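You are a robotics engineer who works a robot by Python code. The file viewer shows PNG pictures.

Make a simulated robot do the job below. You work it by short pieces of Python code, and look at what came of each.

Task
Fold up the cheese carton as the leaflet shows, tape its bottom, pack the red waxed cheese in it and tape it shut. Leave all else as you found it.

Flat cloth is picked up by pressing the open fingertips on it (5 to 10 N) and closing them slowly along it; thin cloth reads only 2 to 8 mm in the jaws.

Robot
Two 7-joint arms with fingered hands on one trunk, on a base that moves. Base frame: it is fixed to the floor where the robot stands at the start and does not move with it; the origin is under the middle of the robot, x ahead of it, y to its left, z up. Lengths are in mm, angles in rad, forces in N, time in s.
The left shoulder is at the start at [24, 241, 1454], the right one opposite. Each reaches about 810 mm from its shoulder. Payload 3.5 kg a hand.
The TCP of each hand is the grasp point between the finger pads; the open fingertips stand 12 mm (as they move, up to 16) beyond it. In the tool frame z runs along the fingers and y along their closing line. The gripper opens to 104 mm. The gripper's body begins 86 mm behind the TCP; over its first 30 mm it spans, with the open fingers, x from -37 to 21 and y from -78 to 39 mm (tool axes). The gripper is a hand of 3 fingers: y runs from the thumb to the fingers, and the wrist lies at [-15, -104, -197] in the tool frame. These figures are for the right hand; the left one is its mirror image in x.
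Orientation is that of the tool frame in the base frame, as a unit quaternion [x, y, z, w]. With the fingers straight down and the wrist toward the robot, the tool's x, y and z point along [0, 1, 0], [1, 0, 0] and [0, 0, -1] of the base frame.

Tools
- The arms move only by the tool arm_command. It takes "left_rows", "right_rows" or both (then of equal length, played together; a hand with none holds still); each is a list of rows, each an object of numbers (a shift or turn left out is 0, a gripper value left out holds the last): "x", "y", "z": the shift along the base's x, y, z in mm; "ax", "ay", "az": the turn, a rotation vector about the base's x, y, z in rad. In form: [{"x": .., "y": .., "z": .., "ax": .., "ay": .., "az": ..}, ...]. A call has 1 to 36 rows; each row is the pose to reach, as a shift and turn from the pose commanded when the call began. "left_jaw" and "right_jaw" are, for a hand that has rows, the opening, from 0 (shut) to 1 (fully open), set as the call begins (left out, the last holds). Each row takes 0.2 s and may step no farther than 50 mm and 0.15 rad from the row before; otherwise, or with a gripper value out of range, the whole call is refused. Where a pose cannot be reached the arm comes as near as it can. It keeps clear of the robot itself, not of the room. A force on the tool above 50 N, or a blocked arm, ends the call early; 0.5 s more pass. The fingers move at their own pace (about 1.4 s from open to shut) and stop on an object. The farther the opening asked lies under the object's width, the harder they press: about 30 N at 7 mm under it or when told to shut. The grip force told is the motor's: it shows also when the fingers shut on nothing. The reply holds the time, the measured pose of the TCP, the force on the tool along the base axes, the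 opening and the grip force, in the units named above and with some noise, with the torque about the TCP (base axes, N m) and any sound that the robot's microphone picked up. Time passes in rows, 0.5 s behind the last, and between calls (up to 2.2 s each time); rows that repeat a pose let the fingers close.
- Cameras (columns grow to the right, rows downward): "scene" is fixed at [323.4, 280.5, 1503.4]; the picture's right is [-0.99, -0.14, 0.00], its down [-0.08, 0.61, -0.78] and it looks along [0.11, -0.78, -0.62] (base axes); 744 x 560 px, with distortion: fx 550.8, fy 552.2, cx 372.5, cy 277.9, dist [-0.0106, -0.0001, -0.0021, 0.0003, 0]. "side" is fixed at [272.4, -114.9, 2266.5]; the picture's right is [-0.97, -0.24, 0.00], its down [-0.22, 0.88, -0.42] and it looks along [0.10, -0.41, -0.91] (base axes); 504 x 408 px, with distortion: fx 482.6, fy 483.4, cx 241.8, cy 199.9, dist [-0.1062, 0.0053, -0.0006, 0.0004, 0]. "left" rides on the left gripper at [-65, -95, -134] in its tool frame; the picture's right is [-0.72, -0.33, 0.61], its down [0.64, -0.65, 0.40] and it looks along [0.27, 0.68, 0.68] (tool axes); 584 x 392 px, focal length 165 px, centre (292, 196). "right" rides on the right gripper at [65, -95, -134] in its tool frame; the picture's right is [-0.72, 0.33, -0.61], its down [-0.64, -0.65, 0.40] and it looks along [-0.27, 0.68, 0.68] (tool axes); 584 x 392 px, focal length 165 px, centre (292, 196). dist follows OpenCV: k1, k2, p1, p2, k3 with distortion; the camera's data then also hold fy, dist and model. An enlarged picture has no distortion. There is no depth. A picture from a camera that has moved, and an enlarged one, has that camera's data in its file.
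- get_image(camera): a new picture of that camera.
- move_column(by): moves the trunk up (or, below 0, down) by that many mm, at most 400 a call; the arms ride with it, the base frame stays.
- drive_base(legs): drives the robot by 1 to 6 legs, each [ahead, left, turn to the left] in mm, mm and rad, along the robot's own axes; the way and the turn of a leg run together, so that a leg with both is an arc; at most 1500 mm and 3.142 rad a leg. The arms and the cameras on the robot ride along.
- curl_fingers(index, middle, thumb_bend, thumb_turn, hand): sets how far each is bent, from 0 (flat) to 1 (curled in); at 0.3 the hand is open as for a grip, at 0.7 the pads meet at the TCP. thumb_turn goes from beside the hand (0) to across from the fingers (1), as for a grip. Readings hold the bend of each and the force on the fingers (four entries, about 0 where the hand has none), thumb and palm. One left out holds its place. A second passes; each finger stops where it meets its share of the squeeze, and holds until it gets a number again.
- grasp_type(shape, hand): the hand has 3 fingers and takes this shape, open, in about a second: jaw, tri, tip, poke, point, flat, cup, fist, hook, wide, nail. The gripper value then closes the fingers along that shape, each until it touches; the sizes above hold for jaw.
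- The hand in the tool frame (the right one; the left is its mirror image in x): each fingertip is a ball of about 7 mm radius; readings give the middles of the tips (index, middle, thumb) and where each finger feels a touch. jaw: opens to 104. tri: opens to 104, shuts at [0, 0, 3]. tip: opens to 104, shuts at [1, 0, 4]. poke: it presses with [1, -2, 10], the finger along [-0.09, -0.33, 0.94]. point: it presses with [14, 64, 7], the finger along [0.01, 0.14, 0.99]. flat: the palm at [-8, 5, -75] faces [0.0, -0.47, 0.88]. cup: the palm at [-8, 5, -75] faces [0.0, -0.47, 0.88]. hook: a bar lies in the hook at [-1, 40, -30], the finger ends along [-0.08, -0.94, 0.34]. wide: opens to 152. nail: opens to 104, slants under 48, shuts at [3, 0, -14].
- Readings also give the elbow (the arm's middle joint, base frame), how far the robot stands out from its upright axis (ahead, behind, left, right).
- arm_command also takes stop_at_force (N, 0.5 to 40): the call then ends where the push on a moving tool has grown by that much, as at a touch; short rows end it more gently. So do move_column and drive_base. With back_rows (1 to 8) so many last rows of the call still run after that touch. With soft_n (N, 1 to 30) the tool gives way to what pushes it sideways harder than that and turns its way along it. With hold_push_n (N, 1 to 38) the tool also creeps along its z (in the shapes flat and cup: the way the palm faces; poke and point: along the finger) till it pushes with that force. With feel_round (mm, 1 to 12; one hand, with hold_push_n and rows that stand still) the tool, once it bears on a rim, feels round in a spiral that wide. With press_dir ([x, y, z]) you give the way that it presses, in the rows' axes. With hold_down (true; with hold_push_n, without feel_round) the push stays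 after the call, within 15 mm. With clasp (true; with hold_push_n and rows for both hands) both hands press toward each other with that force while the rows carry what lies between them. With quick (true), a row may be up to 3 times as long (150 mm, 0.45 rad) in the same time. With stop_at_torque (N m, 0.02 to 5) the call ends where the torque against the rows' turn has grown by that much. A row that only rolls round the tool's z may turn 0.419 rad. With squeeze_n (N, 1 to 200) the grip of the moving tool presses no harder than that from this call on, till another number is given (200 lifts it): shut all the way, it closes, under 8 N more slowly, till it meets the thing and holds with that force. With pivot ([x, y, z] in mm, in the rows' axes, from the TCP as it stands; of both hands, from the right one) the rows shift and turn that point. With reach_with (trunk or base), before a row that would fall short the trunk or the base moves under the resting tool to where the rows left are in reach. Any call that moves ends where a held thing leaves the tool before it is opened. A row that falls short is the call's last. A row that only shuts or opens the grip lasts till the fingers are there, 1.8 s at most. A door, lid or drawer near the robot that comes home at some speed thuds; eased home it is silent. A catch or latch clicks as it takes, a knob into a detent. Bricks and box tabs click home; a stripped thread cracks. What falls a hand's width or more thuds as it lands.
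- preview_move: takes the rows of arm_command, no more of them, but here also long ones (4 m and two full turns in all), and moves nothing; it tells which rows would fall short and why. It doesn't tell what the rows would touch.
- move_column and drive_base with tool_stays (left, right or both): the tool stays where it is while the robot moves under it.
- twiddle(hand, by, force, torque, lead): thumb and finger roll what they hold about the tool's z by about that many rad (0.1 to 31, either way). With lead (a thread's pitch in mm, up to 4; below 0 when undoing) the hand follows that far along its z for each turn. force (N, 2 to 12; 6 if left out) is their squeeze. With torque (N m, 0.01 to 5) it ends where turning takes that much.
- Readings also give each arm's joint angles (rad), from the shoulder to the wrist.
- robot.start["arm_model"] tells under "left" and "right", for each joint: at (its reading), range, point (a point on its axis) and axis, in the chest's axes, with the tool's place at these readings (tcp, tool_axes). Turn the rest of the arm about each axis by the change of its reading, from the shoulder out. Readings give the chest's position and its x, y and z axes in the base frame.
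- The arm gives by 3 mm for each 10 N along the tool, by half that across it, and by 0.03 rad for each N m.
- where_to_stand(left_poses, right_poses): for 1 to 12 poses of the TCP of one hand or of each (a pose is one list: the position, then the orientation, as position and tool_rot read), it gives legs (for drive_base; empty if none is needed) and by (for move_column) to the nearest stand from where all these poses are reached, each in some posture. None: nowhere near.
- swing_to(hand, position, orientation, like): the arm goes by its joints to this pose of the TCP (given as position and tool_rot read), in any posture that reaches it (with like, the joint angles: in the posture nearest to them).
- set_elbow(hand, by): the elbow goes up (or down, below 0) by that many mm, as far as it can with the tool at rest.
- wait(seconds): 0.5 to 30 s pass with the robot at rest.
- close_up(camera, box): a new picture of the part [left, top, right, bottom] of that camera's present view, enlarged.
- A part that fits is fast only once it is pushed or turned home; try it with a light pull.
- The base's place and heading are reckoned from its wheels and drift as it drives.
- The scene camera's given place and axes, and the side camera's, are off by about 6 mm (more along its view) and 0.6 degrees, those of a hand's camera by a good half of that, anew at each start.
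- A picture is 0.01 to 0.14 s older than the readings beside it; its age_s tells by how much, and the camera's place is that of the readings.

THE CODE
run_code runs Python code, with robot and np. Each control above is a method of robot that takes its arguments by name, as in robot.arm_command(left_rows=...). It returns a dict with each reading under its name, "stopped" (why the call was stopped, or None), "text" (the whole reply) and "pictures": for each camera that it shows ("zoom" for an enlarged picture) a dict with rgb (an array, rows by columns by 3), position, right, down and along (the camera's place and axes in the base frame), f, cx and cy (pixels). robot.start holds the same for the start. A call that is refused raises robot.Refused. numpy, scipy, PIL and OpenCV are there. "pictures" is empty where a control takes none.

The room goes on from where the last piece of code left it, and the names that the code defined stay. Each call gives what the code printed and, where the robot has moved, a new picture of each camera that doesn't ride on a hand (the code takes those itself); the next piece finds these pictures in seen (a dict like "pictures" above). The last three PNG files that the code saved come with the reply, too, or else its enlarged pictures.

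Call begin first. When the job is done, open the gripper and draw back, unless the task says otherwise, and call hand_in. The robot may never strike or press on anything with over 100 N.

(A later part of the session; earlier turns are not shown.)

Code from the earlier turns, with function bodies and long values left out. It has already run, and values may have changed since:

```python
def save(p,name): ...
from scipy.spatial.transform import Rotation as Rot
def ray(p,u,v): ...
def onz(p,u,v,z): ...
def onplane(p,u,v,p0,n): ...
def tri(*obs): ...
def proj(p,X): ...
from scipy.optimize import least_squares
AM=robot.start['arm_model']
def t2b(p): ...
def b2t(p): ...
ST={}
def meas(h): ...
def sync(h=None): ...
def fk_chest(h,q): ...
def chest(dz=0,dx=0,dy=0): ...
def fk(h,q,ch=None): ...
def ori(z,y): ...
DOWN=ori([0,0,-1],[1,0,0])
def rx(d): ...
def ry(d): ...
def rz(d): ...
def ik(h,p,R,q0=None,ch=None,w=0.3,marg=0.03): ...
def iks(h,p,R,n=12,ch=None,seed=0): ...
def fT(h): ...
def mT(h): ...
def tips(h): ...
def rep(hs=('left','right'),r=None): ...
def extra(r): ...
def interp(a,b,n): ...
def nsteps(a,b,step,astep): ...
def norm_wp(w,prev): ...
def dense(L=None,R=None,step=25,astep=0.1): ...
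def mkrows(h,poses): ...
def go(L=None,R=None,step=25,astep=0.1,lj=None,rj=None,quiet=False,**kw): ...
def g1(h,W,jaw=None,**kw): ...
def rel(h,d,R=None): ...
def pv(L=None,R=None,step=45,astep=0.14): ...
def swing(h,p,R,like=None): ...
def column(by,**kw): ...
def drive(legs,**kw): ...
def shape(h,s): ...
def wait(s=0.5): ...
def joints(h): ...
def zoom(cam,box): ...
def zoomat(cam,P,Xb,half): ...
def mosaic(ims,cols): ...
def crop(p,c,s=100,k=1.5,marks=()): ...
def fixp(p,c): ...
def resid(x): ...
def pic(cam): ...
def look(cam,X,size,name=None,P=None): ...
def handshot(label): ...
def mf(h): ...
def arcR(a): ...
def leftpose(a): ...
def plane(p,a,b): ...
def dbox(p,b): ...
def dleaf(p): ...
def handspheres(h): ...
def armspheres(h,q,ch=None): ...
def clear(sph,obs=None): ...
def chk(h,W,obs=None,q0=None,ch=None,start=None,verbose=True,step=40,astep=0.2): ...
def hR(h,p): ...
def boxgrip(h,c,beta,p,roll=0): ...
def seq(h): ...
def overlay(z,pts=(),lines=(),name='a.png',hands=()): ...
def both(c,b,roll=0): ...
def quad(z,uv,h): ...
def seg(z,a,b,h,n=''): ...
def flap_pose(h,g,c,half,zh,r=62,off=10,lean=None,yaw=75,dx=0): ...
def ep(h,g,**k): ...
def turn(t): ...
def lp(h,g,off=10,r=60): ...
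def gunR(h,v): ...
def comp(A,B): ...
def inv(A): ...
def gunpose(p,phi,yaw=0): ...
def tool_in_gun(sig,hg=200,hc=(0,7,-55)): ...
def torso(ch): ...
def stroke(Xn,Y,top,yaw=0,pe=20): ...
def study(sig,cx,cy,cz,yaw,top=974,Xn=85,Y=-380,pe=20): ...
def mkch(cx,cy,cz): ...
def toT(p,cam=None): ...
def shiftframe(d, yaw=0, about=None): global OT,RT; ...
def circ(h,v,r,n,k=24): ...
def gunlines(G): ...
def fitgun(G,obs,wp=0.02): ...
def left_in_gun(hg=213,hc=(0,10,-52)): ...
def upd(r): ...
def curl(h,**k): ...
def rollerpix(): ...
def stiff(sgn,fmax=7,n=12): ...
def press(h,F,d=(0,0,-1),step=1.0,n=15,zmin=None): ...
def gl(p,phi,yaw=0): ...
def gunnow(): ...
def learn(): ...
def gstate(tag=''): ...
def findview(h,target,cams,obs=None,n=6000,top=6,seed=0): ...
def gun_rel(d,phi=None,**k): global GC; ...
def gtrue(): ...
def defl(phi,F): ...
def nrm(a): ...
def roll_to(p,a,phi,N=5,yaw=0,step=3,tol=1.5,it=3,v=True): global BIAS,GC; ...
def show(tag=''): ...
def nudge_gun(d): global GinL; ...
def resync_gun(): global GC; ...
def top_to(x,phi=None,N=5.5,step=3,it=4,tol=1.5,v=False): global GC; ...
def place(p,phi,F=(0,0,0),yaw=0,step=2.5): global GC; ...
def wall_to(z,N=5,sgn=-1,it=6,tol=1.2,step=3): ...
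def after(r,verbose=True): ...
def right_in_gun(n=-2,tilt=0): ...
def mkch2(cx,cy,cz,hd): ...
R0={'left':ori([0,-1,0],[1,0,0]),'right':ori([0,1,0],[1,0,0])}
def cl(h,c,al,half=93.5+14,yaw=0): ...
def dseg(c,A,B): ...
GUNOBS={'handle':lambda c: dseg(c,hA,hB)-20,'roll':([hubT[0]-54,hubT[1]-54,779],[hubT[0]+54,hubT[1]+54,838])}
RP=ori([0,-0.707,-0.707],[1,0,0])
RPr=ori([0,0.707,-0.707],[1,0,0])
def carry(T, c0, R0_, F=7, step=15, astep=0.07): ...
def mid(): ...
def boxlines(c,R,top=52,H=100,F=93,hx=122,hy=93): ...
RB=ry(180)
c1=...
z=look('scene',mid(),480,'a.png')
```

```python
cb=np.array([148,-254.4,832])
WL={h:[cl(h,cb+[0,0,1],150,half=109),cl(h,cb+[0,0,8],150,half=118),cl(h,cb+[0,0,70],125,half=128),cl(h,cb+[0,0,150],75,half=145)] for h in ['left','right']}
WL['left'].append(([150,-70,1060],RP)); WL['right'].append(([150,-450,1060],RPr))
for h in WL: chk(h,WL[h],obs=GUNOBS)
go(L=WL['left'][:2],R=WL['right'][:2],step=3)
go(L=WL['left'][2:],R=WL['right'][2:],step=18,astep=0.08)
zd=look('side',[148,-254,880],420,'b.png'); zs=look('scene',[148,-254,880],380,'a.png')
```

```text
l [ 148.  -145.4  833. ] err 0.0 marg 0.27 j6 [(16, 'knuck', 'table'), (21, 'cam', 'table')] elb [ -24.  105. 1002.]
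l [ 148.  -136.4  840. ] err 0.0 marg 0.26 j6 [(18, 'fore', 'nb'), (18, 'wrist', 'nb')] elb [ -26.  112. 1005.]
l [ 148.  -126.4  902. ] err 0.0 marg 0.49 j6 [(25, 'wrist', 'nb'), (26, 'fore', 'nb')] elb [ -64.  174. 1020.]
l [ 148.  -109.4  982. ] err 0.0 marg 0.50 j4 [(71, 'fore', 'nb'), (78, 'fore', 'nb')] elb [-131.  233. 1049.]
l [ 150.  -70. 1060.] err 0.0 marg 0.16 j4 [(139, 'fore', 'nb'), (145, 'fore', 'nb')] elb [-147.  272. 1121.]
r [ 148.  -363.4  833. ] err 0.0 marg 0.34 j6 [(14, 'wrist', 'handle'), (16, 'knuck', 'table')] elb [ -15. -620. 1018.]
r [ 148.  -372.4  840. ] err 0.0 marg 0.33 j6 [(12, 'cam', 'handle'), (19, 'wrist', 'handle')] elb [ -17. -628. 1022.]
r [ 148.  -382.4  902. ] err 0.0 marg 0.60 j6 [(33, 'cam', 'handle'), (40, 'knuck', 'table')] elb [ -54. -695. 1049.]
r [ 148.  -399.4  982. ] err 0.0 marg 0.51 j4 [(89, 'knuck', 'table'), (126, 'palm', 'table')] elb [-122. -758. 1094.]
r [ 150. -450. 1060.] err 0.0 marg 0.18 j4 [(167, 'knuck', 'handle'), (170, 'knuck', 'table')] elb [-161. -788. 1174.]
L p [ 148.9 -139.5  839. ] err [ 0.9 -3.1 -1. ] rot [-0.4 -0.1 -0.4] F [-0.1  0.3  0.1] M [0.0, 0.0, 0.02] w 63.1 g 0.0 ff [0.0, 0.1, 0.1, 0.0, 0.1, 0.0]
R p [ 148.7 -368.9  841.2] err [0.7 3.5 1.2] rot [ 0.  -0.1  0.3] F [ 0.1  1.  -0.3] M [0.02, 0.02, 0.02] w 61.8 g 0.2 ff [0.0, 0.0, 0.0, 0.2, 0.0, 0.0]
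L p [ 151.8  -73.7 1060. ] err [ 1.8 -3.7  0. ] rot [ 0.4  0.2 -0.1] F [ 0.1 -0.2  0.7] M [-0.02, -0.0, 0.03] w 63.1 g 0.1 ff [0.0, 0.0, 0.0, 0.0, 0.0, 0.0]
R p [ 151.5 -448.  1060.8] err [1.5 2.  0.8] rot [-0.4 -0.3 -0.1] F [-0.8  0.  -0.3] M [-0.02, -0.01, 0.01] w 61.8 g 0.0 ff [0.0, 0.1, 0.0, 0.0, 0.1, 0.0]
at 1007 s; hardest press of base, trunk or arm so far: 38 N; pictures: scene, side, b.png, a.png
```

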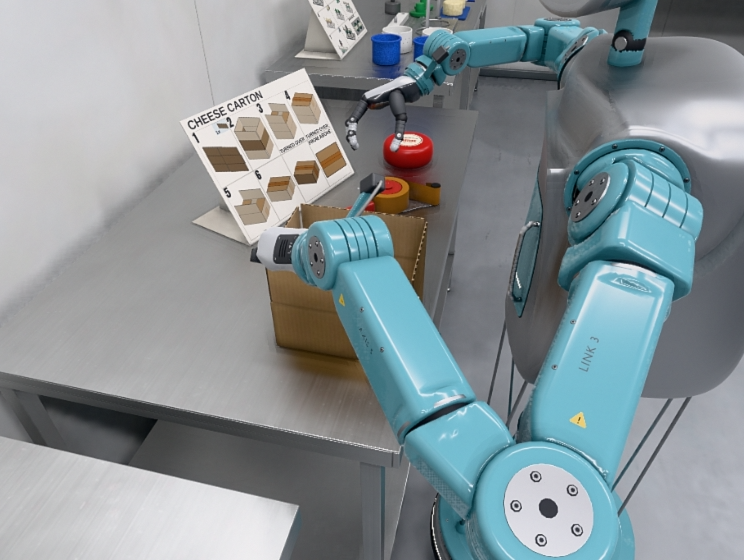

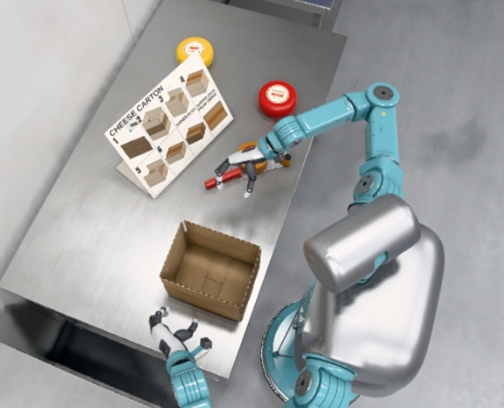

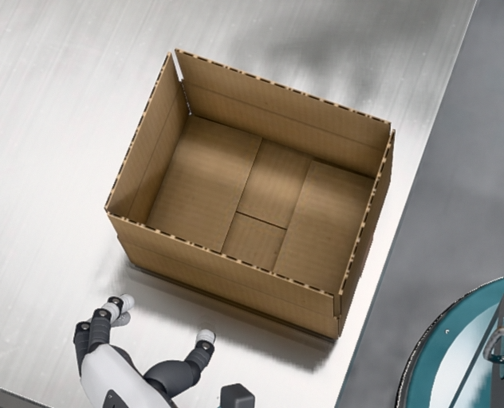

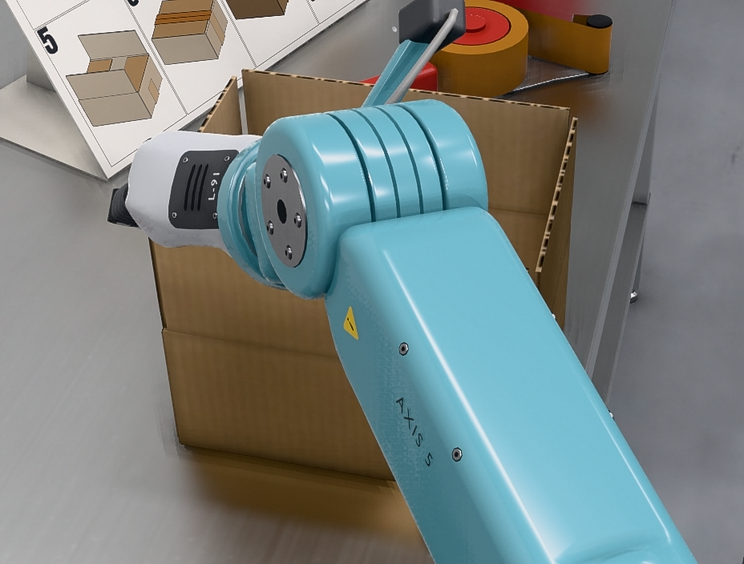

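```python
P=quad(zd,[(173,49),(394,124),(338,298),(104,210)],976)
go(L=[([170,-30,1130],RP)],R=[([170,-480,1120],rx(20)*DOWN)],step=25,quiet=True)
drive([[-170,0,0]])
W=[([-60,-420,1050],DOWN),([-95,-350,900],DOWN)]
chk('right',W,obs={'box':([20,-350,779],[275,-160,980])}); pv(R=W)
zc=look('side',[172,-970,830],260,'b.png'); zc2=look('scene',[172,-970,820],200,'a.png')
```

```text
[[268.2, -351.4], [29.2, -351.2], [22.9, -169.3], [265.8, -172.6]] centre [ 146.5 -261.1  976. ]
 sides [(239.0, 180.0), (182.0, 92.0), (242.9, -0.8), (178.8, -89.2)]
chest [-404.5 -252.  1209.8] [-127.4, -417.3, -0.094]
r [ -60. -420. 1050.] err 8.8 marg 0.03 j4 [(148, 'knuck', 'box'), (179, 'palm', 'box')] elb [-162. -686. 1134.]
r [ -95. -350.  900.] err 14.2 marg 0.05 j4 [(58, 'knuck', 'box'), (100, 'palm', 'box')] elb [-156. -640. 1073.]
PV 7 right hand would fall short: row 3, 4, 5, 6, 7 (row 3: joint 4 at its end (1 is at the shoulder); short by 10.0 mm and 0.035 rad; another posture of the arm reaches the last pose; with reach_with the robot looks for a place from which the rows are in reach)
right fingertips at the last pose, as now bent (base frame): [[256.0, -547.0, 895.0], [255.0, -564.0, 895.0], [179.0, -545.0, 896.0]]
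at 1011 s; hardest press of base, trunk or arm so far: 38 N; pictures: scene, side, b.png, a.png
```

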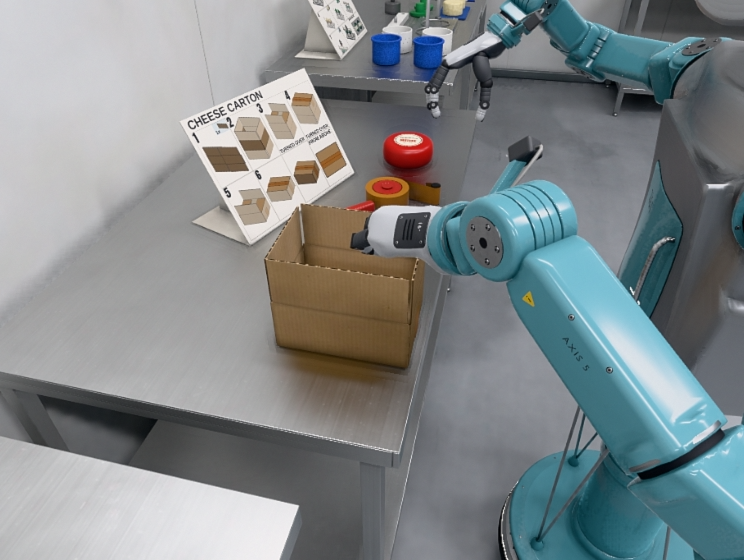

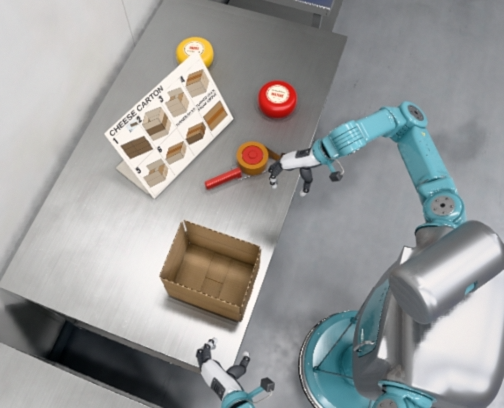

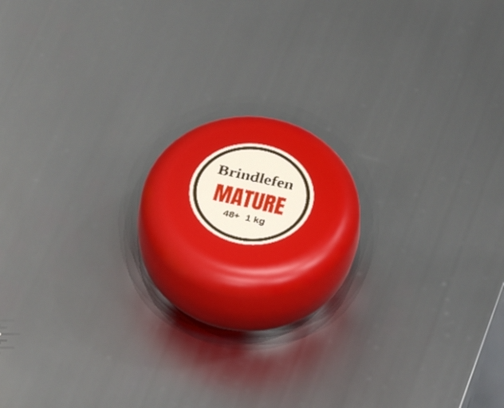

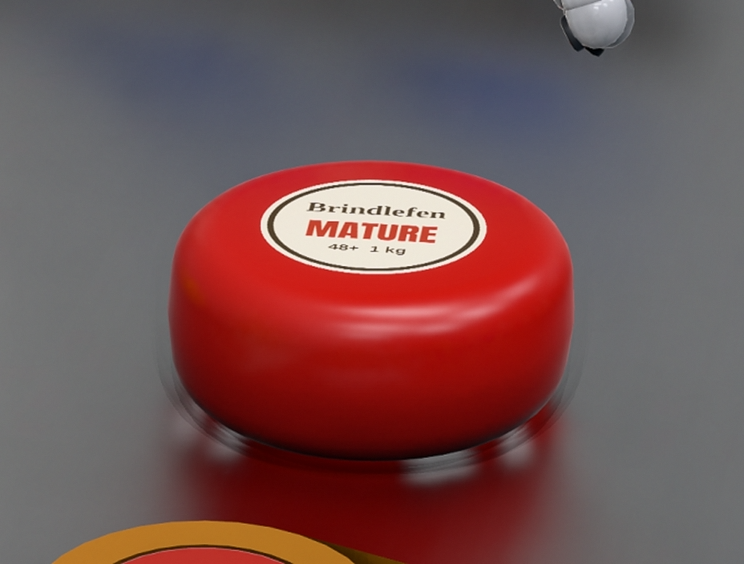

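```python
ct,res=tri((zc,252,194),(zc2,374,226)); print('top centre',ct,res)
for z,ul,ur in [(zc,(138,222),(360,222)),(zc2,(169,305),(574,305))]:
    A=onz(z,*ul,812);B=onz(z,*ur,812); print(A,B,np.linalg.norm(A-B),(A+B)/2)
Rl=ry(-30)*DOWN
W=[([-20,-430,1000],Rl),([-30,-400,900],Rl)]
chk('right',W,obs={'box':([20,-350,779],[275,-160,980])}); t=pv(R=W)
if 'every row' in t:
    go(R=W,step=25)
    zr=look('right',[25,-260,830],260,'a.png')
```

```text
top centre [ 172.  -971.6  840.7] [0.1, 0.1]
[ 240.2 -946.5  812. ] [ 103.5 -995.3  812. ] 145.2324769856439 [ 171.9 -970.9  812. ]
[ 242.2 -952.3  812. ] [ 100.8 -984.9  812. ] 145.07841388782347 [ 171.5 -968.6  812. ]
r [ -20. -430. 1000.] err 40.0 marg 0.03 j4 [(89, 'knuck', 'box'), (105, 'palm', 'box')] elb [-298. -603.  938.]
r [ -30. -400.  900.] err 24.2 marg 0.04 j2 [(60, 'knuck', 'box'), (98, 'palm', 'box')] elb [-487. -382.  945.]
PV 8 right hand would fall short: row 3, 4, 5, 6, 7, 8 (row 3: joint 4 at its end (1 is at the shoulder); short by 25.0 mm and 0.122 rad; another posture of the arm reaches the last pose; with reach_with the robot looks for a place from which the rows are in reach)
right fingertips at the last pose, as now bent (base frame): [[313.0, -602.0, 914.0], [312.0, -619.0, 915.0], [245.0, -602.0, 877.0]]
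at 1011 s; hardest press of base, trunk or arm so far: 38 N; pictures: scene, side
```

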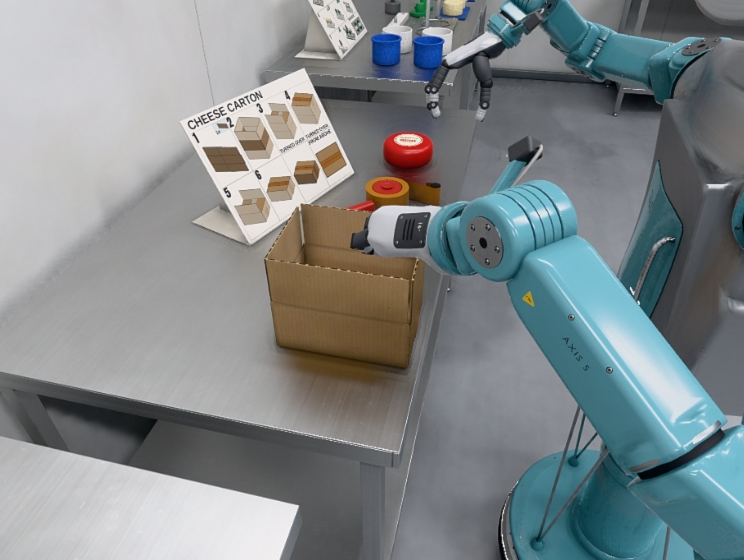

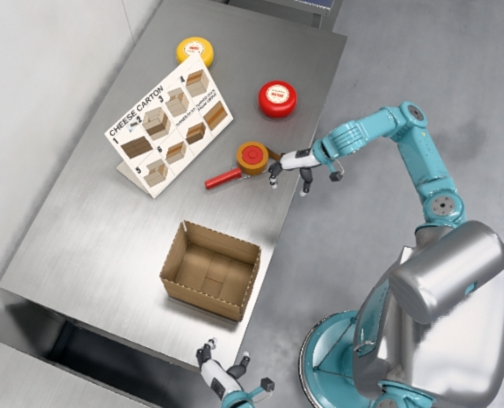

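```python
zl=look('left',[25,-260,830],260,'a.png'); zr=look('right',[25,-260,830],260,'b.png'); print(zl['position'],zr['position'])
for W in ([([-60,-470,900],rz(30)*DOWN)],[([-40,-480,880],rx(30)*DOWN)],[([-60,-420,870],rz(60)*DOWN)]):
    chk('right',W,obs={'box':([20,-350,779],[275,-160,980])}); pv(R=W)
```

```text
[ -93.6   15.6 1273.8] [ -92.6 -460.4 1268.6]
r [ -60. -470.  900.] err 0.0 marg 0.13 j4 [(96, 'knuck', 'box'), (133, 'palm', 'box')] elb [-298. -768. 1114.]
PV 6 every row is in reach
right fingertips at the last pose, as now bent (base frame): [[273.0, -651.0, 895.0], [281.0, -666.0, 895.0], [205.0, -688.0, 896.0]]
r [ -40. -480.  880.] err 0.0 marg 0.28 j4 [(147, 'knuck', 'box'), (171, 'palm', 'box')] elb [-334. -780. 1127.]
PV 6 every row is in reach
right fingertips at the last pose, as now bent (base frame): [[298.0, -680.0, 878.0], [298.0, -695.0, 870.0], [221.0, -679.0, 876.0]]
r [ -60. -420.  870.] err 0.0 marg 0.33 j4 [(56, 'knuck', 'box'), (95, 'palm', 'box')] elb [-266. -742. 1082.]
PV 8 every row is in reach
right fingertips at the last pose, as now bent (base frame): [[263.0, -588.0, 865.0], [277.0, -597.0, 865.0], [223.0, -654.0, 866.0]]
at 1011 s; hardest press of base, trunk or arm so far: 38 N; pictures: scene, side, a.png, b.png
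```

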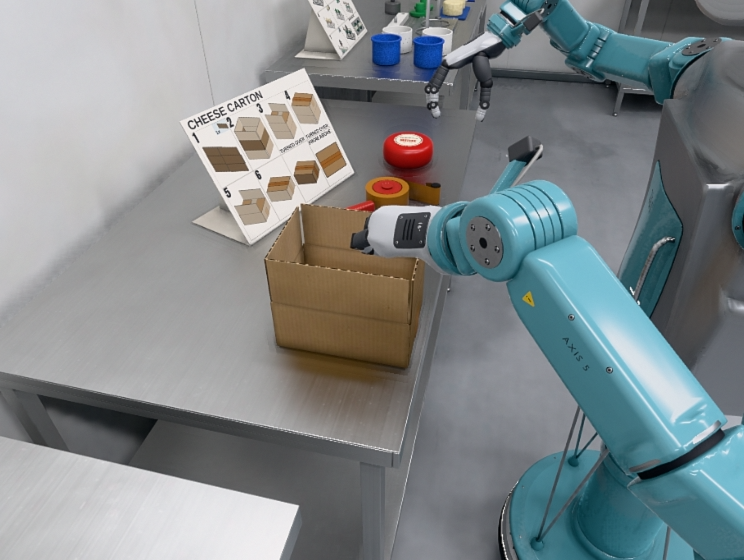

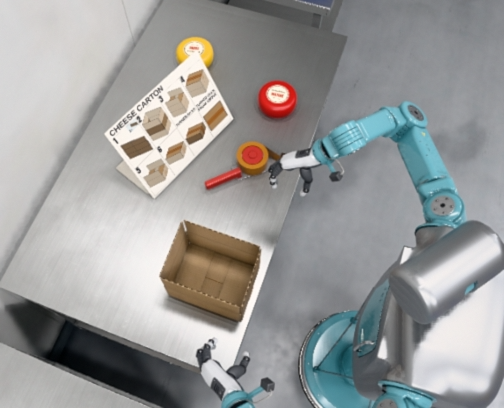

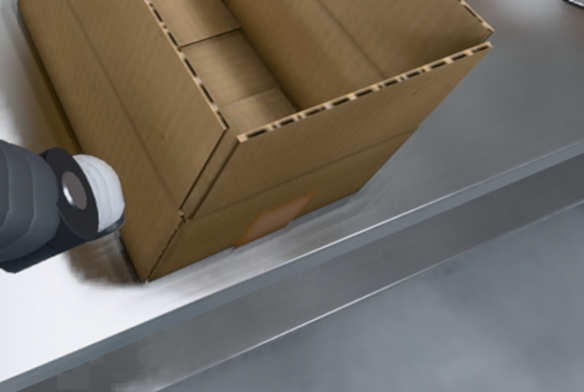

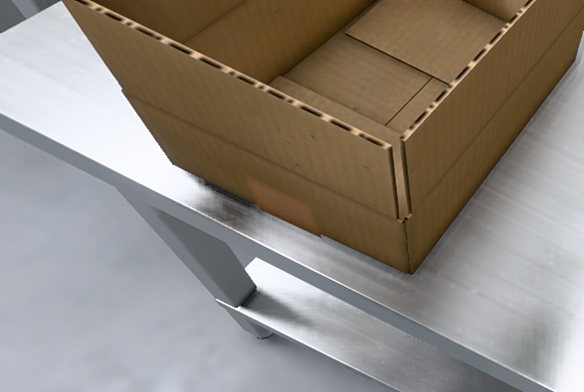

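```python
print([onplane(zr,u,v,[24,0,0],[1,0,0]) for u,v in [(245,177),(310,207),(258,207),(320,235),(175,165),(410,273)]])
drive([[160,-240,0]])
shape('right','wide')
print(ST['right_fingertips'],ST['right_gripper_width'])
CH=np.array([172,-971.,810])
Rc=rz(-20)*DOWN
W=[([172,-900,1020],rz(-10)*DOWN),(CH+[0,0,90],Rc),(CH,Rc)]
chk('right',W,obs=GUNOBS); t=pv(R=W)
go(R=W[:2],step=25,rj=1.0)
wait(.5); print(ST['right_fingertips'],ST['right_gripper_width'],tips('right'))
z=look('side',CH+[0,0,30],300); overlay(z,hands=['right'],name='b.png'); z2=look('scene',CH+[0,0,50],240); overlay(z2,hands=['right'],name='a.png')
zr=look('right',CH+[0,0,30],300); overlay(zr,hands=['right'],pts=[ct],name='c.png')
```

```text
[array([  24. , -224.3,  822.7]), array([  24. , -274.4,  830.6]), array([  24. , -220.5,  770.2]), array([  24. , -273.1,  780.6]), array([  24. , -151.8,  767.2]), array([  24. , -347.1,  801.2])]
chest [-244.1 -491.  1209.8] [11.8, -669.8, -0.086]
[[5.6, 81.5, -12.3], [-11.0, 79.6, -10.9], [-1.0, -82.3, -13.4]] 150.0
r [ 172. -900. 1020.] err 0.0 marg 0.38 j4 [(210, 'knuck', 'leaflet'), (251, 'palm', 'leaflet')] elb [ -177. -1033.  1196.]
r [ 172. -971.  900.] err 0.0 marg 0.58 j4 [(179, 'knuck', 'table'), (188, 'knuck', 'leaflet')] elb [ -184. -1033.  1185.]
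r [ 172. -971.  810.] err 0.0 marg 0.75 j4 [(89, 'knuck', 'table'), (106, 'palm', 'table')] elb [ -166. -1024.  1140.]
PV 11 every row is in reach
right fingertips at the last pose, as now bent (base frame): [[500.0, -1222.0, 822.0], [490.0, -1236.0, 820.0], [348.0, -1157.0, 823.0]]
R p [ 172.6 -971.5  898.8] err [ 0.6 -0.5 -1.2] rot [0.1 0.2 0.1] F [ 0.2  0.5 -0.3] M [-0.01, -0.05, 0.0] w 151.4 g 0.0 ff [0.0, 0.0, 0.0, 0.0, 0.0, 0.0]
[[5.6, 82.8, -13.9], [-10.5, 82.8, -14.6], [-0.4, -82.6, -15.3]] 151.4 [[  252.5  -994.6   912.6]
 [  247.1 -1009.7   913.3]
 [   95.   -943.9   914.8]]
at 1018 s; hardest press of base, trunk or arm so far: 38 N; pictures: scene, side, b.png, a.png, c.png
```

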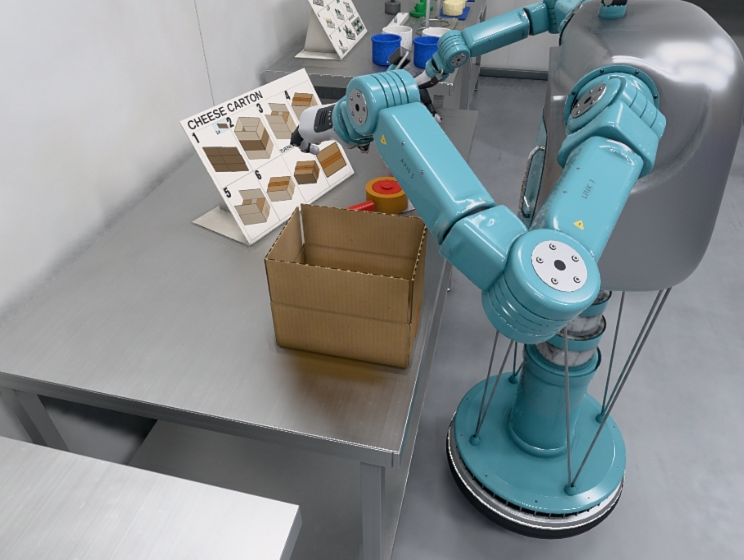

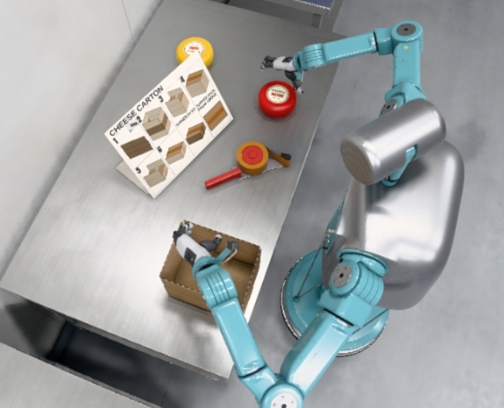

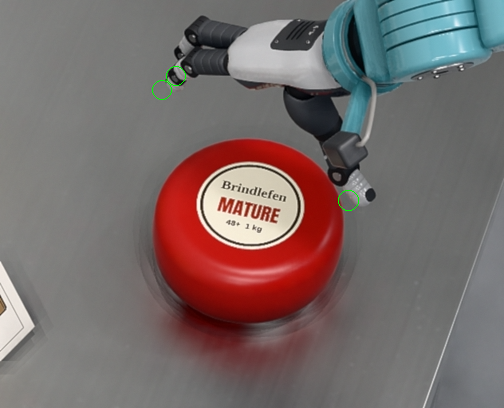

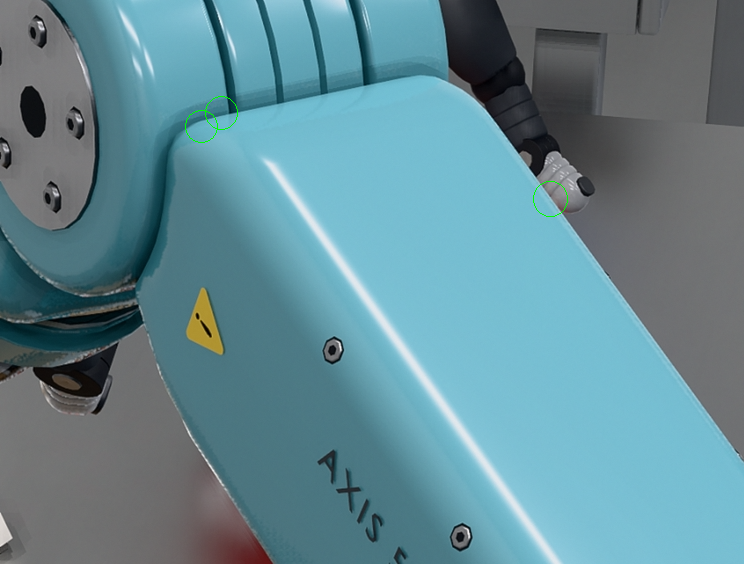

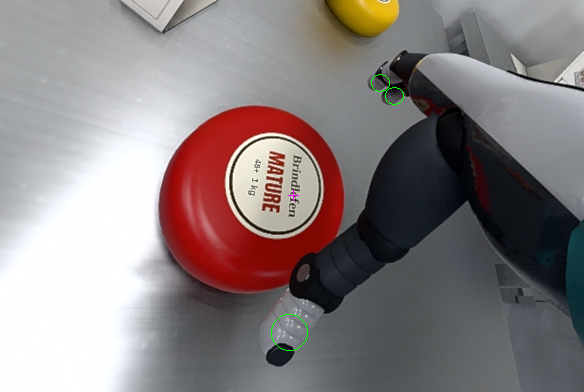

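```python
W=[([120,-150,1060],ry(10)*R0['left'])]
chk('left',W,obs={'box':([20,-350,779],[275,-160,980])}); t=pv(L=W)
go(L=W,step=25)
go(R=[(CH+[0,0,90],rz(0)*DOWN)],quiet=True)
wait(.5)
print(ST['right_bend'],ST['right_fingertips'])
z2=look('scene',CH+[0,0,110],260); overlay(z2,hands=['right'],name='a.png')
z=look('side',CH+[0,0,70],300); overlay(z,hands=['right'],name='b.png')
```

```text
l [ 120. -150. 1060.] err 11.9 marg 0.03 j3 [(99, 'knuck', 'box'), (109, 'palm', 'box')] elb [-270.   38. 1135.]
PV 6 every row is in reach
left fingertips at the last pose, as now bent (base frame): [[487.0, -378.0, 1059.0], [484.0, -378.0, 1042.0], [410.0, -370.0, 1066.0]]
L p [ 121.2 -149.6 1058.7] err [ 1.2  0.4 -1.3] rot [-0.1 -0.1 -0. ] F [-0.1 -0.7 -0.5] M [-0.0, 0.02, 0.03] w 63.1 g 0.1 ff [0.0, 0.1, 0.0, 0.1, 0.0, 0.0]
[0.14, 0.16, 0.0, 1.0] [[5.6, 82.8, -13.9], [-10.5, 82.8, -14.6], [-0.4, -82.6, -15.3]]
at 1023 s; hardest press of base, trunk or arm so far: 38 N; pictures: scene, side, a.png, b.png
```

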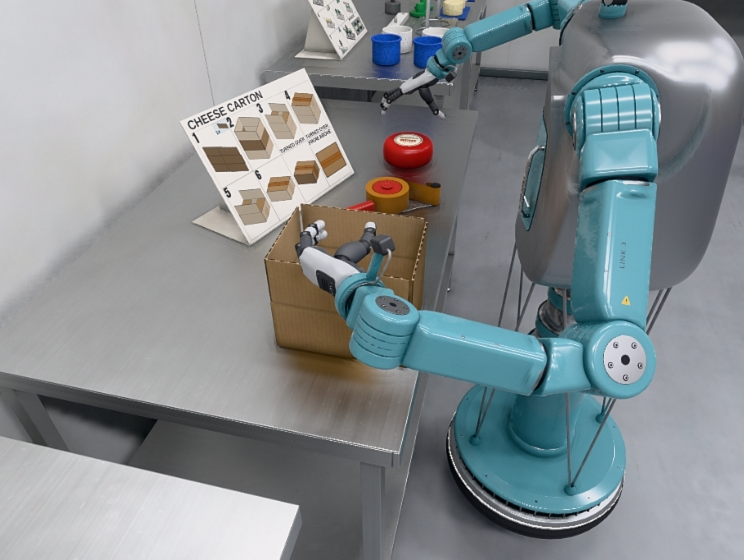

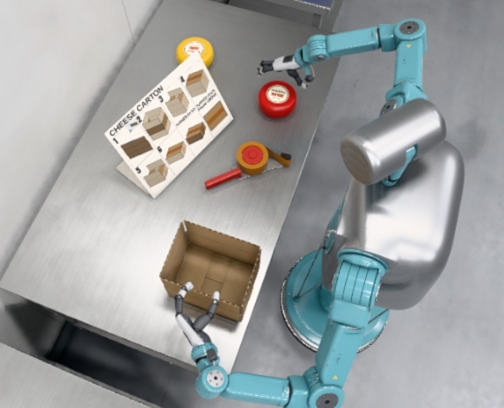

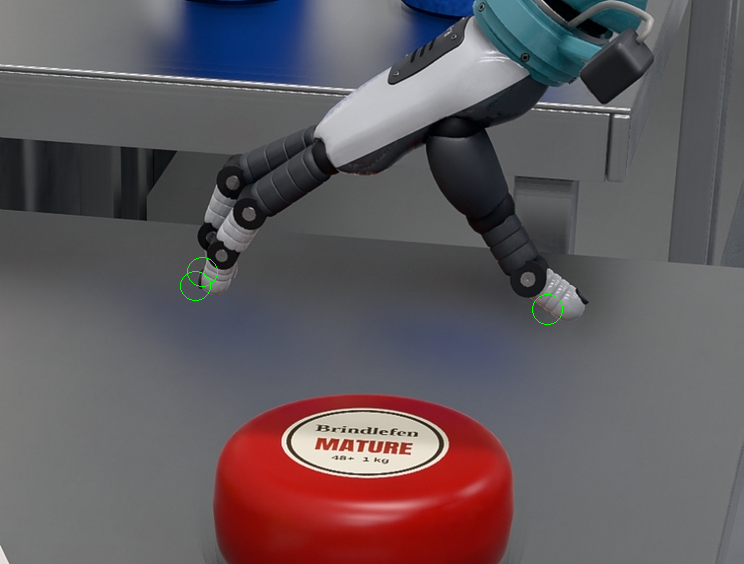

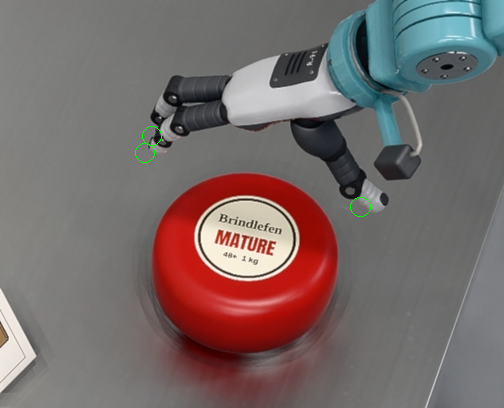

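```python
T=tips('right')
a,ra=tri((z2,569,304),(z,375,202)); b,rb=tri((z2,216,280),(z,158,147))
print(a-T[2],ra,b-T[0],rb)
shape('right','flat'); wait(.5)
print(ST['right_bend'],ST['right_fingertips'])
zf=look('scene',CH+[0,0,130],260); overlay(zf,hands=['right'],name='a.png')
zf2=look('side',CH+[0,0,110],300); overlay(zf2,hands=['right'],name='b.png')
```

```text
[-8.9 -7.4  0.7] [0.0, 0.0] [-8.  -8.3  0.5] [0.3, 0.3]
[0.0, 0.0, 0.32, 0.0] [[11.9, 96.7, -24.7], [-10.8, 105.7, -19.1], [41.1, 56.4, -48.0]]
at 1024 s; hardest press of base, trunk or arm so far: 38 N; pictures: scene, side, a.png, b.png
```

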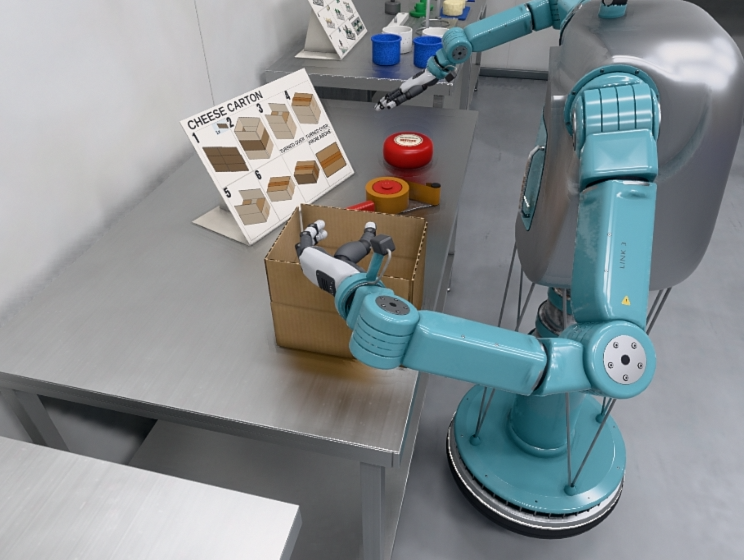

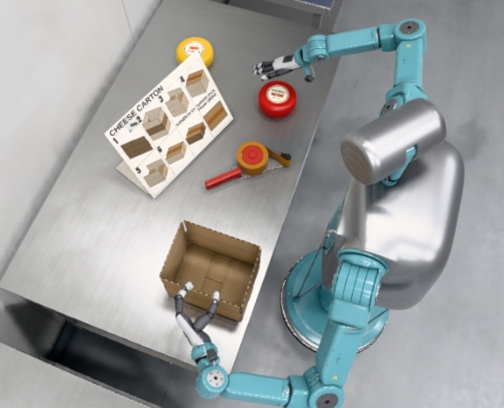

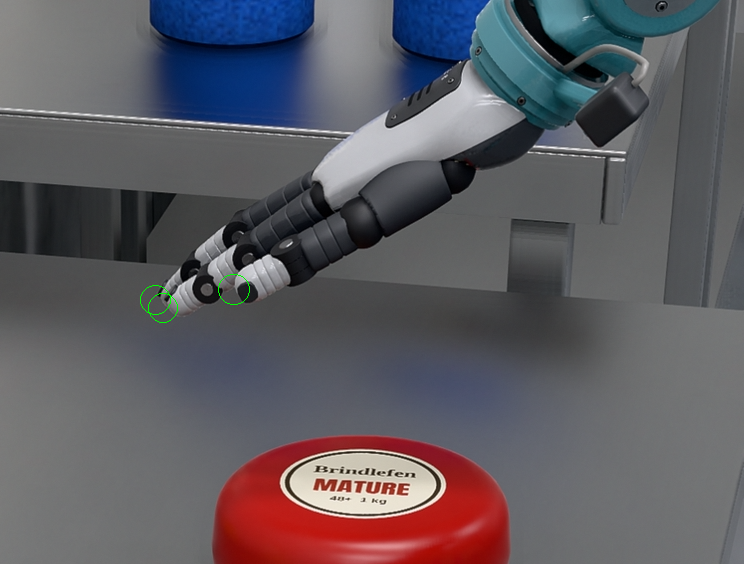

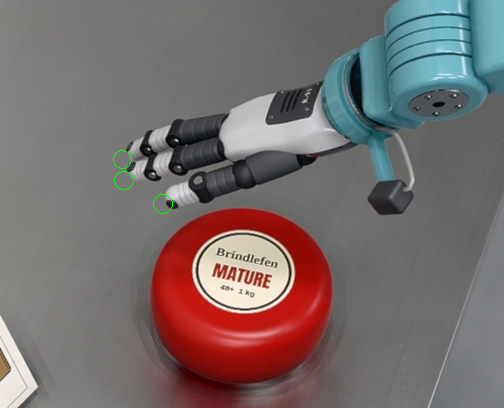

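```python
shiftframe([-8.5,-8]); print(chest()[0])
AX=np.array([0,0.882,0.471]); NX=np.array([0,-0.471,0.882])
def flatpose(h,c,yaw,r=78.7,zt=797,lean=0):
    s=1 if h=='left' else -1
    u=np.array([0,s,0.]); a=np.array([0,0,-1.]); n=-u
    y=AX[1]*a+NX[1]*n; z=AX[2]*a+NX[2]*n
    R=rz(yaw)*rx(-s*lean)*ori(z,y)
    ref=np.array([-0.5*s,0,0])+84*AX-66.8*NX
    return (np.array([c[0],c[1],zt])+rz(yaw).apply(u*r)-R.apply(ref),R)
for h in ['left','right']:
    p,R=flatpose(h,[0,0],0); print(h,p,R.as_matrix().round(2).tolist(), (p+R.apply([-10.8*(1 if h=='right' else -1),105.7,-19.1])).round(1))
for cz,dy,hd in [(1300,-40,0),(1300,-120,0.4),(1380,-120,0.4)]:
  ch=mkch2(-250,-971+dy,cz,hd); print('---',cz,dy,hd)
  for h in ['left','right']:
    s0=flatpose(h,CH,57); sols=iks(h,*s0,n=8,ch=ch)
    print(h,[(np.round(s[0],1).tolist(),round(float(s[2]),2),s[1].round().tolist()) for s in sols[:4]])
```

```text
[-250.9 -501.  1209.5]
left [ -0.5  11.9 881. ] [[-1.0, 0.0, 0.0], [0.0, 0.47, -0.88], [-0.0, -0.88, -0.47]] [-11.3  78.5 796.7]
right [ -0.5 -11.9 881. ] [[1.0, 0.0, 0.0], [0.0, -0.47, 0.88], [0.0, -0.88, -0.47]] [-11.3 -78.5 796.7]
--- 1300 -40 0
left [([-0.0, -0.4, -0.2, 1.9, -0.2, -1.5, 2.6], 0.03, [-226.0, -885.0, 1018.0]), ([1.1, 0.5, -1.8, 1.9, -2.6, 1.1, 1.1], 0.3, [9.0, -649.0, 1159.0]), ([0.4, 0.3, -0.9, 1.9, -2.8, 1.4, 0.4], 0.03, [-123.0, -692.0, 1026.0]), ([0.5, 0.4, -1.1, 1.9, -2.7, 1.3, 0.6], 0.12, [-88.0, -666.0, 1052.0])]
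right []
--- 1300 -120 0.4
left [([0.2, -0.4, -0.3, 1.6, -0.0, -1.5, 2.4], 0.05, [-226.0, -940.0, 1023.0]), ([0.3, -0.2, -0.5, 1.6, 0.1, -1.5, 2.6], 0.22, [-226.0, -892.0, 1014.0]), ([0.7, 0.3, -1.1, 1.6, -2.5, 1.2, 0.1], 0.32, [-178.0, -745.0, 1061.0]), ([0.6, 0.2, -1.1, 1.6, -2.6, 1.3, 0.1], 0.29, [-183.0, -753.0, 1054.0])]
right [([1.0, 0.3, -1.2, 1.0, 1.4, -1.4, 1.5], 0.61, [114.0, -1275.0, 1133.0]), ([1.4, 0.3, -1.9, 1.0, 2.1, -1.0, 1.4], 0.62, [148.0, -1262.0, 1207.0]), ([0.9, 0.3, -0.9, 1.0, 1.2, -1.5, 1.5], 0.49, [97.0, -1267.0, 1111.0]), ([1.0, 0.3, -1.1, 1.0, -1.8, 1.4, -1.6], 0.56, [107.0, -1273.0, 1124.0])]
--- 1380 -120 0.4
left [([0.2, -0.4, -0.2, 1.3, -0.0, -1.2, 2.3], 0.03, [-226.0, -944.0, 1105.0]), ([0.6, 0.2, -1.3, 1.3, -2.5, 1.0, 0.1], 0.33, [-176.0, -758.0, 1137.0]), ([0.5, 0.2, -1.1, 1.3, -2.6, 1.0, -0.0], 0.24, [-193.0, -779.0, 1120.0]), ([0.5, 0.2, -1.1, 1.3, -2.6, 1.0, -0.0], 0.24, [-193.0, -779.0, 1119.0])]
right [([0.9, 0.1, -1.0, 0.5, 1.3, -1.3, 1.2], 0.47, [85.0, -1215.0, 1195.0]), ([1.1, 0.1, -1.7, 0.5, 1.9, -1.1, 1.2], 0.47, [102.0, -1214.0, 1217.0]), ([1.2, -0.3, 2.5, 0.5, 1.1, 1.1, -2.5], 0.03, [84.0, -1146.0, 1248.0]), ([1.0, -0.4, 1.6, 0.5, -1.2, -1.3, 0.7], 0.05, [58.0, -1137.0, 1220.0])]
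at 1024 s; hardest press of base, trunk or arm so far: 38 N; pictures: none, as the robot has not moved
```

```python
BX=np.array([147,-261.])
rg=np.array(AM['left']['range']); print(rg.round(2).tolist())
ch=mkch2(-250,-971,1300,0)
Q0={}
for h in ['left','right']:
    sols=iks(h,*flatpose(h,CH,0),n=10,ch=ch)
    print(h,[(np.round(s[0],1).tolist(),round(float(s[2]),2),s[1].round().tolist()) for s in sorted(sols,key=lambda s:-s[2])[:5]])
def best(h,p,R,ch,q0):
    # IK that keeps away from the limits
    lo,hi=rg[:,0]+.03,rg[:,1]-.03; Rm=R.as_matrix()
    def f(q):
        pp,RR,_=fk(h,q,ch); m=np.minimum(q-rg[:,0],rg[:,1]-q)
        return np.r_[pp-p,200*Rot.from_matrix(RR@Rm.T).as_rotvec(),0.2*(q-q0),3*np.maximum(0,0.7-m)]
    s=least_squares(f,np.clip(q0,lo+1e-3,hi-1e-3),bounds=(lo,hi),max_nfev=50); q=s.x
    return q,np.linalg.norm(s.fun[:6]),np.minimum(q-rg[:,0],rg[:,1]-q).min()
qn=np.array([0.7,0.6,-1.0,1.6,0.8,-1.3,2.0])
for psi in [40,50]:
  for hd in [0,0.25,0.5]:
    for dy in [-60,-150,-240]:
      for cz in [1280]:
        ch=mkch2(-250,BX[1]+dy,cz,hd); o=[]
        for h in ['left','right']:
            q,e,m=best(h,*flatpose(h,BX,psi,zt=803),ch,qn); o.append('%s e%.0f m%.2f %s'%(h[0],e,m,q.round(1).tolist()))
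        print(psi,hd,dy,cz,' | '.join(o))
```

```text
[[-1.15, 2.97], [-0.4, 2.57], [-2.57, 2.57], [0.03, 2.51], [-2.86, 2.86], [-2.01, 2.01], [-3.0, 3.0]]
left [([0.9, 0.5, -1.3, 1.5, -2.0, 1.1, -0.7], 0.87, [-17.0, -620.0, 1113.0]), ([0.7, 0.4, -1.0, 1.5, -2.1, 1.3, -0.8], 0.75, [-40.0, -635.0, 1083.0]), ([1.3, 0.5, -1.8, 1.5, -1.7, 0.8, -0.6], 0.75, [29.0, -617.0, 1189.0]), ([0.7, 0.3, -0.9, 1.5, 1.0, -1.4, 2.3], 0.66, [-54.0, -650.0, 1065.0]), ([1.4, 0.4, -2.0, 1.5, -1.5, 0.6, -0.6], 0.56, [43.0, -627.0, 1216.0])]
right [([0.9, 0.5, -1.3, 1.5, -2.0, 1.1, -0.7], 0.87, [-17.0, -1322.0, 1113.0]), ([0.7, 0.4, -1.0, 1.5, -2.1, 1.3, -0.8], 0.75, [-40.0, -1307.0, 1083.0]), ([1.3, 0.5, -1.8, 1.5, -1.7, 0.8, -0.6], 0.75, [29.0, -1324.0, 1189.0]), ([0.7, 0.3, -0.9, 1.5, 1.0, -1.4, 2.3], 0.66, [-54.0, -1292.0, 1065.0]), ([0.8, 0.4, -1.1, 1.5, 1.1, -1.2, 2.4], 0.59, [-33.0, -1312.0, 1092.0])]
40 0 -60 1280 l e0 m0.36 [0.1, 0.0, -0.3, 2.0, 0.2, -1.6, 2.6] | r e0 m0.54 [1.2, 0.1, -1.5, 1.0, 1.6, -1.3, 1.7]
40 0 -150 1280 l e0 m0.37 [0.0, 0.2, -0.1, 2.1, 0.5, -1.6, 2.6] | r e0 m0.20 [1.2, -0.2, -1.5, 0.6, 1.7, -1.3, 1.6]
40 0 -240 1280 l e0 m0.47 [0.0, 0.5, -0.0, 2.0, 0.8, -1.5, 2.5] | r e30 m0.03 [1.2, -0.4, -1.6, 0.5, 1.6, -1.1, 1.7]
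40 0.25 -60 1280 l e0 m0.34 [0.3, -0.0, -0.6, 1.8, 0.3, -1.6, 2.7] | r e0 m0.69 [1.0, 0.5, -1.2, 1.4, 1.4, -1.3, 1.9]
40 0.25 -150 1280 l e0 m0.41 [0.3, 0.2, -0.4, 1.8, 0.5, -1.6, 2.6] | r e0 m0.64 [1.1, 0.2, -1.4, 1.2, 1.5, -1.2, 1.9]
40 0.25 -240 1280 l e0 m0.50 [0.3, 0.4, -0.4, 1.8, 0.8, -1.5, 2.5] | r e0 m0.27 [1.2, -0.1, -1.5, 0.6, 1.7, -1.2, 1.8]
40 0.5 -60 1280 l e0 m0.33 [0.5, -0.1, -0.8, 1.6, 0.5, -1.5, 2.7] | r e0 m0.70 [0.7, 0.8, -0.9, 1.7, 1.3, -1.3, 2.0]
40 0.5 -150 1280 l e0 m0.42 [0.6, 0.1, -0.8, 1.6, 0.7, -1.5, 2.6] | r e0 m0.70 [0.9, 0.6, -1.1, 1.5, 1.3, -1.3, 2.1]
40 0.5 -240 1280 l e0 m0.55 [0.6, 0.3, -0.7, 1.5, 0.9, -1.4, 2.4] | r e0 m0.68 [1.0, 0.3, -1.2, 1.2, 1.3, -1.3, 2.1]
50 0 -60 1280 l e0 m0.28 [0.0, -0.1, -0.3, 2.1, 0.0, -1.6, 2.7] | r e0 m0.44 [1.2, 0.0, -1.6, 0.8, 1.7, -1.3, 1.4]
50 0 -150 1280 l e0 m0.36 [-0.0, 0.1, -0.1, 2.1, 0.3, -1.6, 2.6] | r e6 m0.03 [1.2, -0.4, -1.6, 0.3, 1.7, -1.3, 1.3]
50 0 -240 1280 l e0 m0.38 [-0.0, 0.3, 0.1, 2.1, 0.5, -1.6, 2.5] | r e46 m0.03 [1.2, -0.4, -1.6, 0.5, 1.6, -1.1, 1.6]
50 0.25 -60 1280 l e0 m0.26 [0.2, -0.1, -0.5, 1.8, 0.1, -1.6, 2.7] | r e0 m0.69 [1.1, 0.4, -1.4, 1.3, 1.5, -1.3, 1.7]
50 0.25 -150 1280 l e0 m0.36 [0.2, 0.1, -0.4, 1.9, 0.3, -1.6, 2.6] | r e0 m0.55 [1.2, 0.2, -1.5, 1.0, 1.6, -1.3, 1.7]
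50 0.25 -240 1280 l e0 m0.40 [0.2, 0.2, -0.2, 1.9, 0.5, -1.6, 2.5] | r e5 m0.06 [1.2, -0.3, -1.5, 0.2, 1.7, -1.3, 1.4]
50 0.5 -60 1280 l e0 m0.21 [0.3, -0.2, -0.7, 1.6, 0.2, -1.5, 2.7] | r e0 m0.70 [0.9, 0.8, -1.1, 1.6, 1.4, -1.3, 1.8]
50 0.5 -150 1280 l e0 m0.35 [0.4, 0.0, -0.6, 1.7, 0.4, -1.5, 2.7] | r e0 m0.69 [1.0, 0.5, -1.2, 1.4, 1.4, -1.3, 1.9]
50 0.5 -240 1280 l e0 m0.44 [0.5, 0.2, -0.6, 1.6, 0.6, -1.5, 2.6] | r e0 m0.63 [1.2, 0.2, -1.4, 1.0, 1.6, -1.2, 1.8]
at 1024 s; hardest press of base, trunk or arm so far: 38 N; pictures: none, as the robot has not moved
```

```python
column(70)
c=chest()[0]; hd=np.arctan2(chest()[1][1,0],chest()[1][0,0]); print(c,hd)
d=np.array([-280-c[0],-974-c[1]]); d=np.array([[np.cos(hd),np.sin(hd)],[-np.sin(hd),np.cos(hd)]])@d
drive([[float(d[0]),float(d[1]),float(-hd)]])
shape('left','flat')
rep(); joints('left'); joints('right')
PS=22
WP={'left':[([130,-760,1100],RP),flatpose('left',CH,PS,r=130,zt=960),flatpose('left',CH,PS,r=95,zt=880)],
    'right':[([150,-1250,1050],RPr),flatpose('right',CH,PS,r=130,zt=960),flatpose('right',CH,PS,r=95,zt=880)]}
for h in WP:
    q,_,_,_=chk(h,WP[h]+[flatpose(h,CH,PS,r=90)],obs=GUNOBS); print(q.round(2).tolist())
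pv(L=WP['left'],R=WP['right'])
```

```text
chest [-267.5 -501.7 1279.7]
[-267.5 -501.7 1279.7] 0.005412752903728874
chest [-284.5 -967.3 1281. ] [-49.7, -1133.7, -0.093]
L p [  97.5 -626.8 1130.8] err [ 0.1  0.1 -0.1] rot [0. 0. 0.] F [ 0.1  0.3 -1. ] M [-0.01, 0.01, 0.0] w 96.2 g 0.1 ff [0.0, 0.1, 0.1, 0.0, 0.1, 0.1]
R p [  146.  -1446.7   969.3] err [0.1 0.  0.2] rot [0. 0. 0.] F [ 0.5 -0.2 -0.4] M [-0.02, -0.02, 0.01] w 0.0 g 0.0 ff [0.0, 0.1, 0.0, 0.0, 0.0, 0.0]
left [0.0, 0.68, 0.52, 1.74, 2.02, -1.31, 0.56] margin [1.16, 1.08, 2.05, 0.78, 0.84, 0.7, 2.44] elbow [-256.6 -528.2 1051.1]
right [0.47, 1.46, -0.68, 1.77, 1.16, -0.7, 0.42] margin [1.62, 1.1, 1.89, 0.75, 1.71, 1.3, 2.58] elbow [ -224.2 -1504.4  1243.3]
l [ 130. -760. 1100.] err 0.0 marg 0.32 j4 [(282, 'knuck', 'roll'), (287, 'palm', 'roll')] elb [-190. -510. 1081.]
l [ 147.9 -912.6 1044. ] err 0.0 marg 0.03 j6 [(209, 'knuck', 'roll'), (214, 'elbow', 'table')] elb [ -81. -676. 1044.]
l [ 161. -945.  964.] err 0.0 marg 0.28 j6 [(153, 'knuck', 'roll'), (175, 'knuck', 'table')] elb [-104. -688. 1026.]
l [ 162.8 -949.7  881. ] err 0.0 marg 0.40 j7 [(92, 'knuck', 'table'), (103, 'knuck', 'roll')] elb [-128. -689. 1012.]
[0.47, 0.18, -0.59, 1.63, 0.6, -1.49, 2.6]
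r [  150. -1250.  1050.] err 0.0 marg 0.58 j4 [(262, 'knuck', 'table'), (278, 'palm', 'table')] elb [ -213. -1500.  1218.]
r [  195.2 -1029.8  1044. ] err 0.0 marg 0.32 j6 [(253, 'cam', 'leaflet'), (255, 'knuck', 'table')] elb [    1. -1304.  1170.]
r [ 182.1 -997.3  964. ] err 0.0 marg 0.47 j6 [(175, 'knuck', 'table'), (206, 'cam', 'leaflet')] elb [  -10. -1284.  1133.]
r [ 180.2 -992.7  881. ] err 0.0 marg 0.62 j6 [(92, 'knuck', 'table'), (133, 'palm', 'table')] elb [  -21. -1262.  1107.]
[0.98, 0.27, -1.06, 1.05, 1.3, -1.39, 1.77]
PV 22 every row is in reach
left fingertips at the last pose, as now bent (base frame): [[414.0, -1092.0, 890.0], [393.0, -1101.0, 881.0], [447.0, -1080.0, 937.0]]
right fingertips at the last pose, as now bent (base frame): [[468.0, -1270.0, 891.0], [448.0, -1280.0, 880.0], [499.0, -1267.0, 937.0]]
at 1029 s; hardest press of base, trunk or arm so far: 38 N; pictures: scene, side
```

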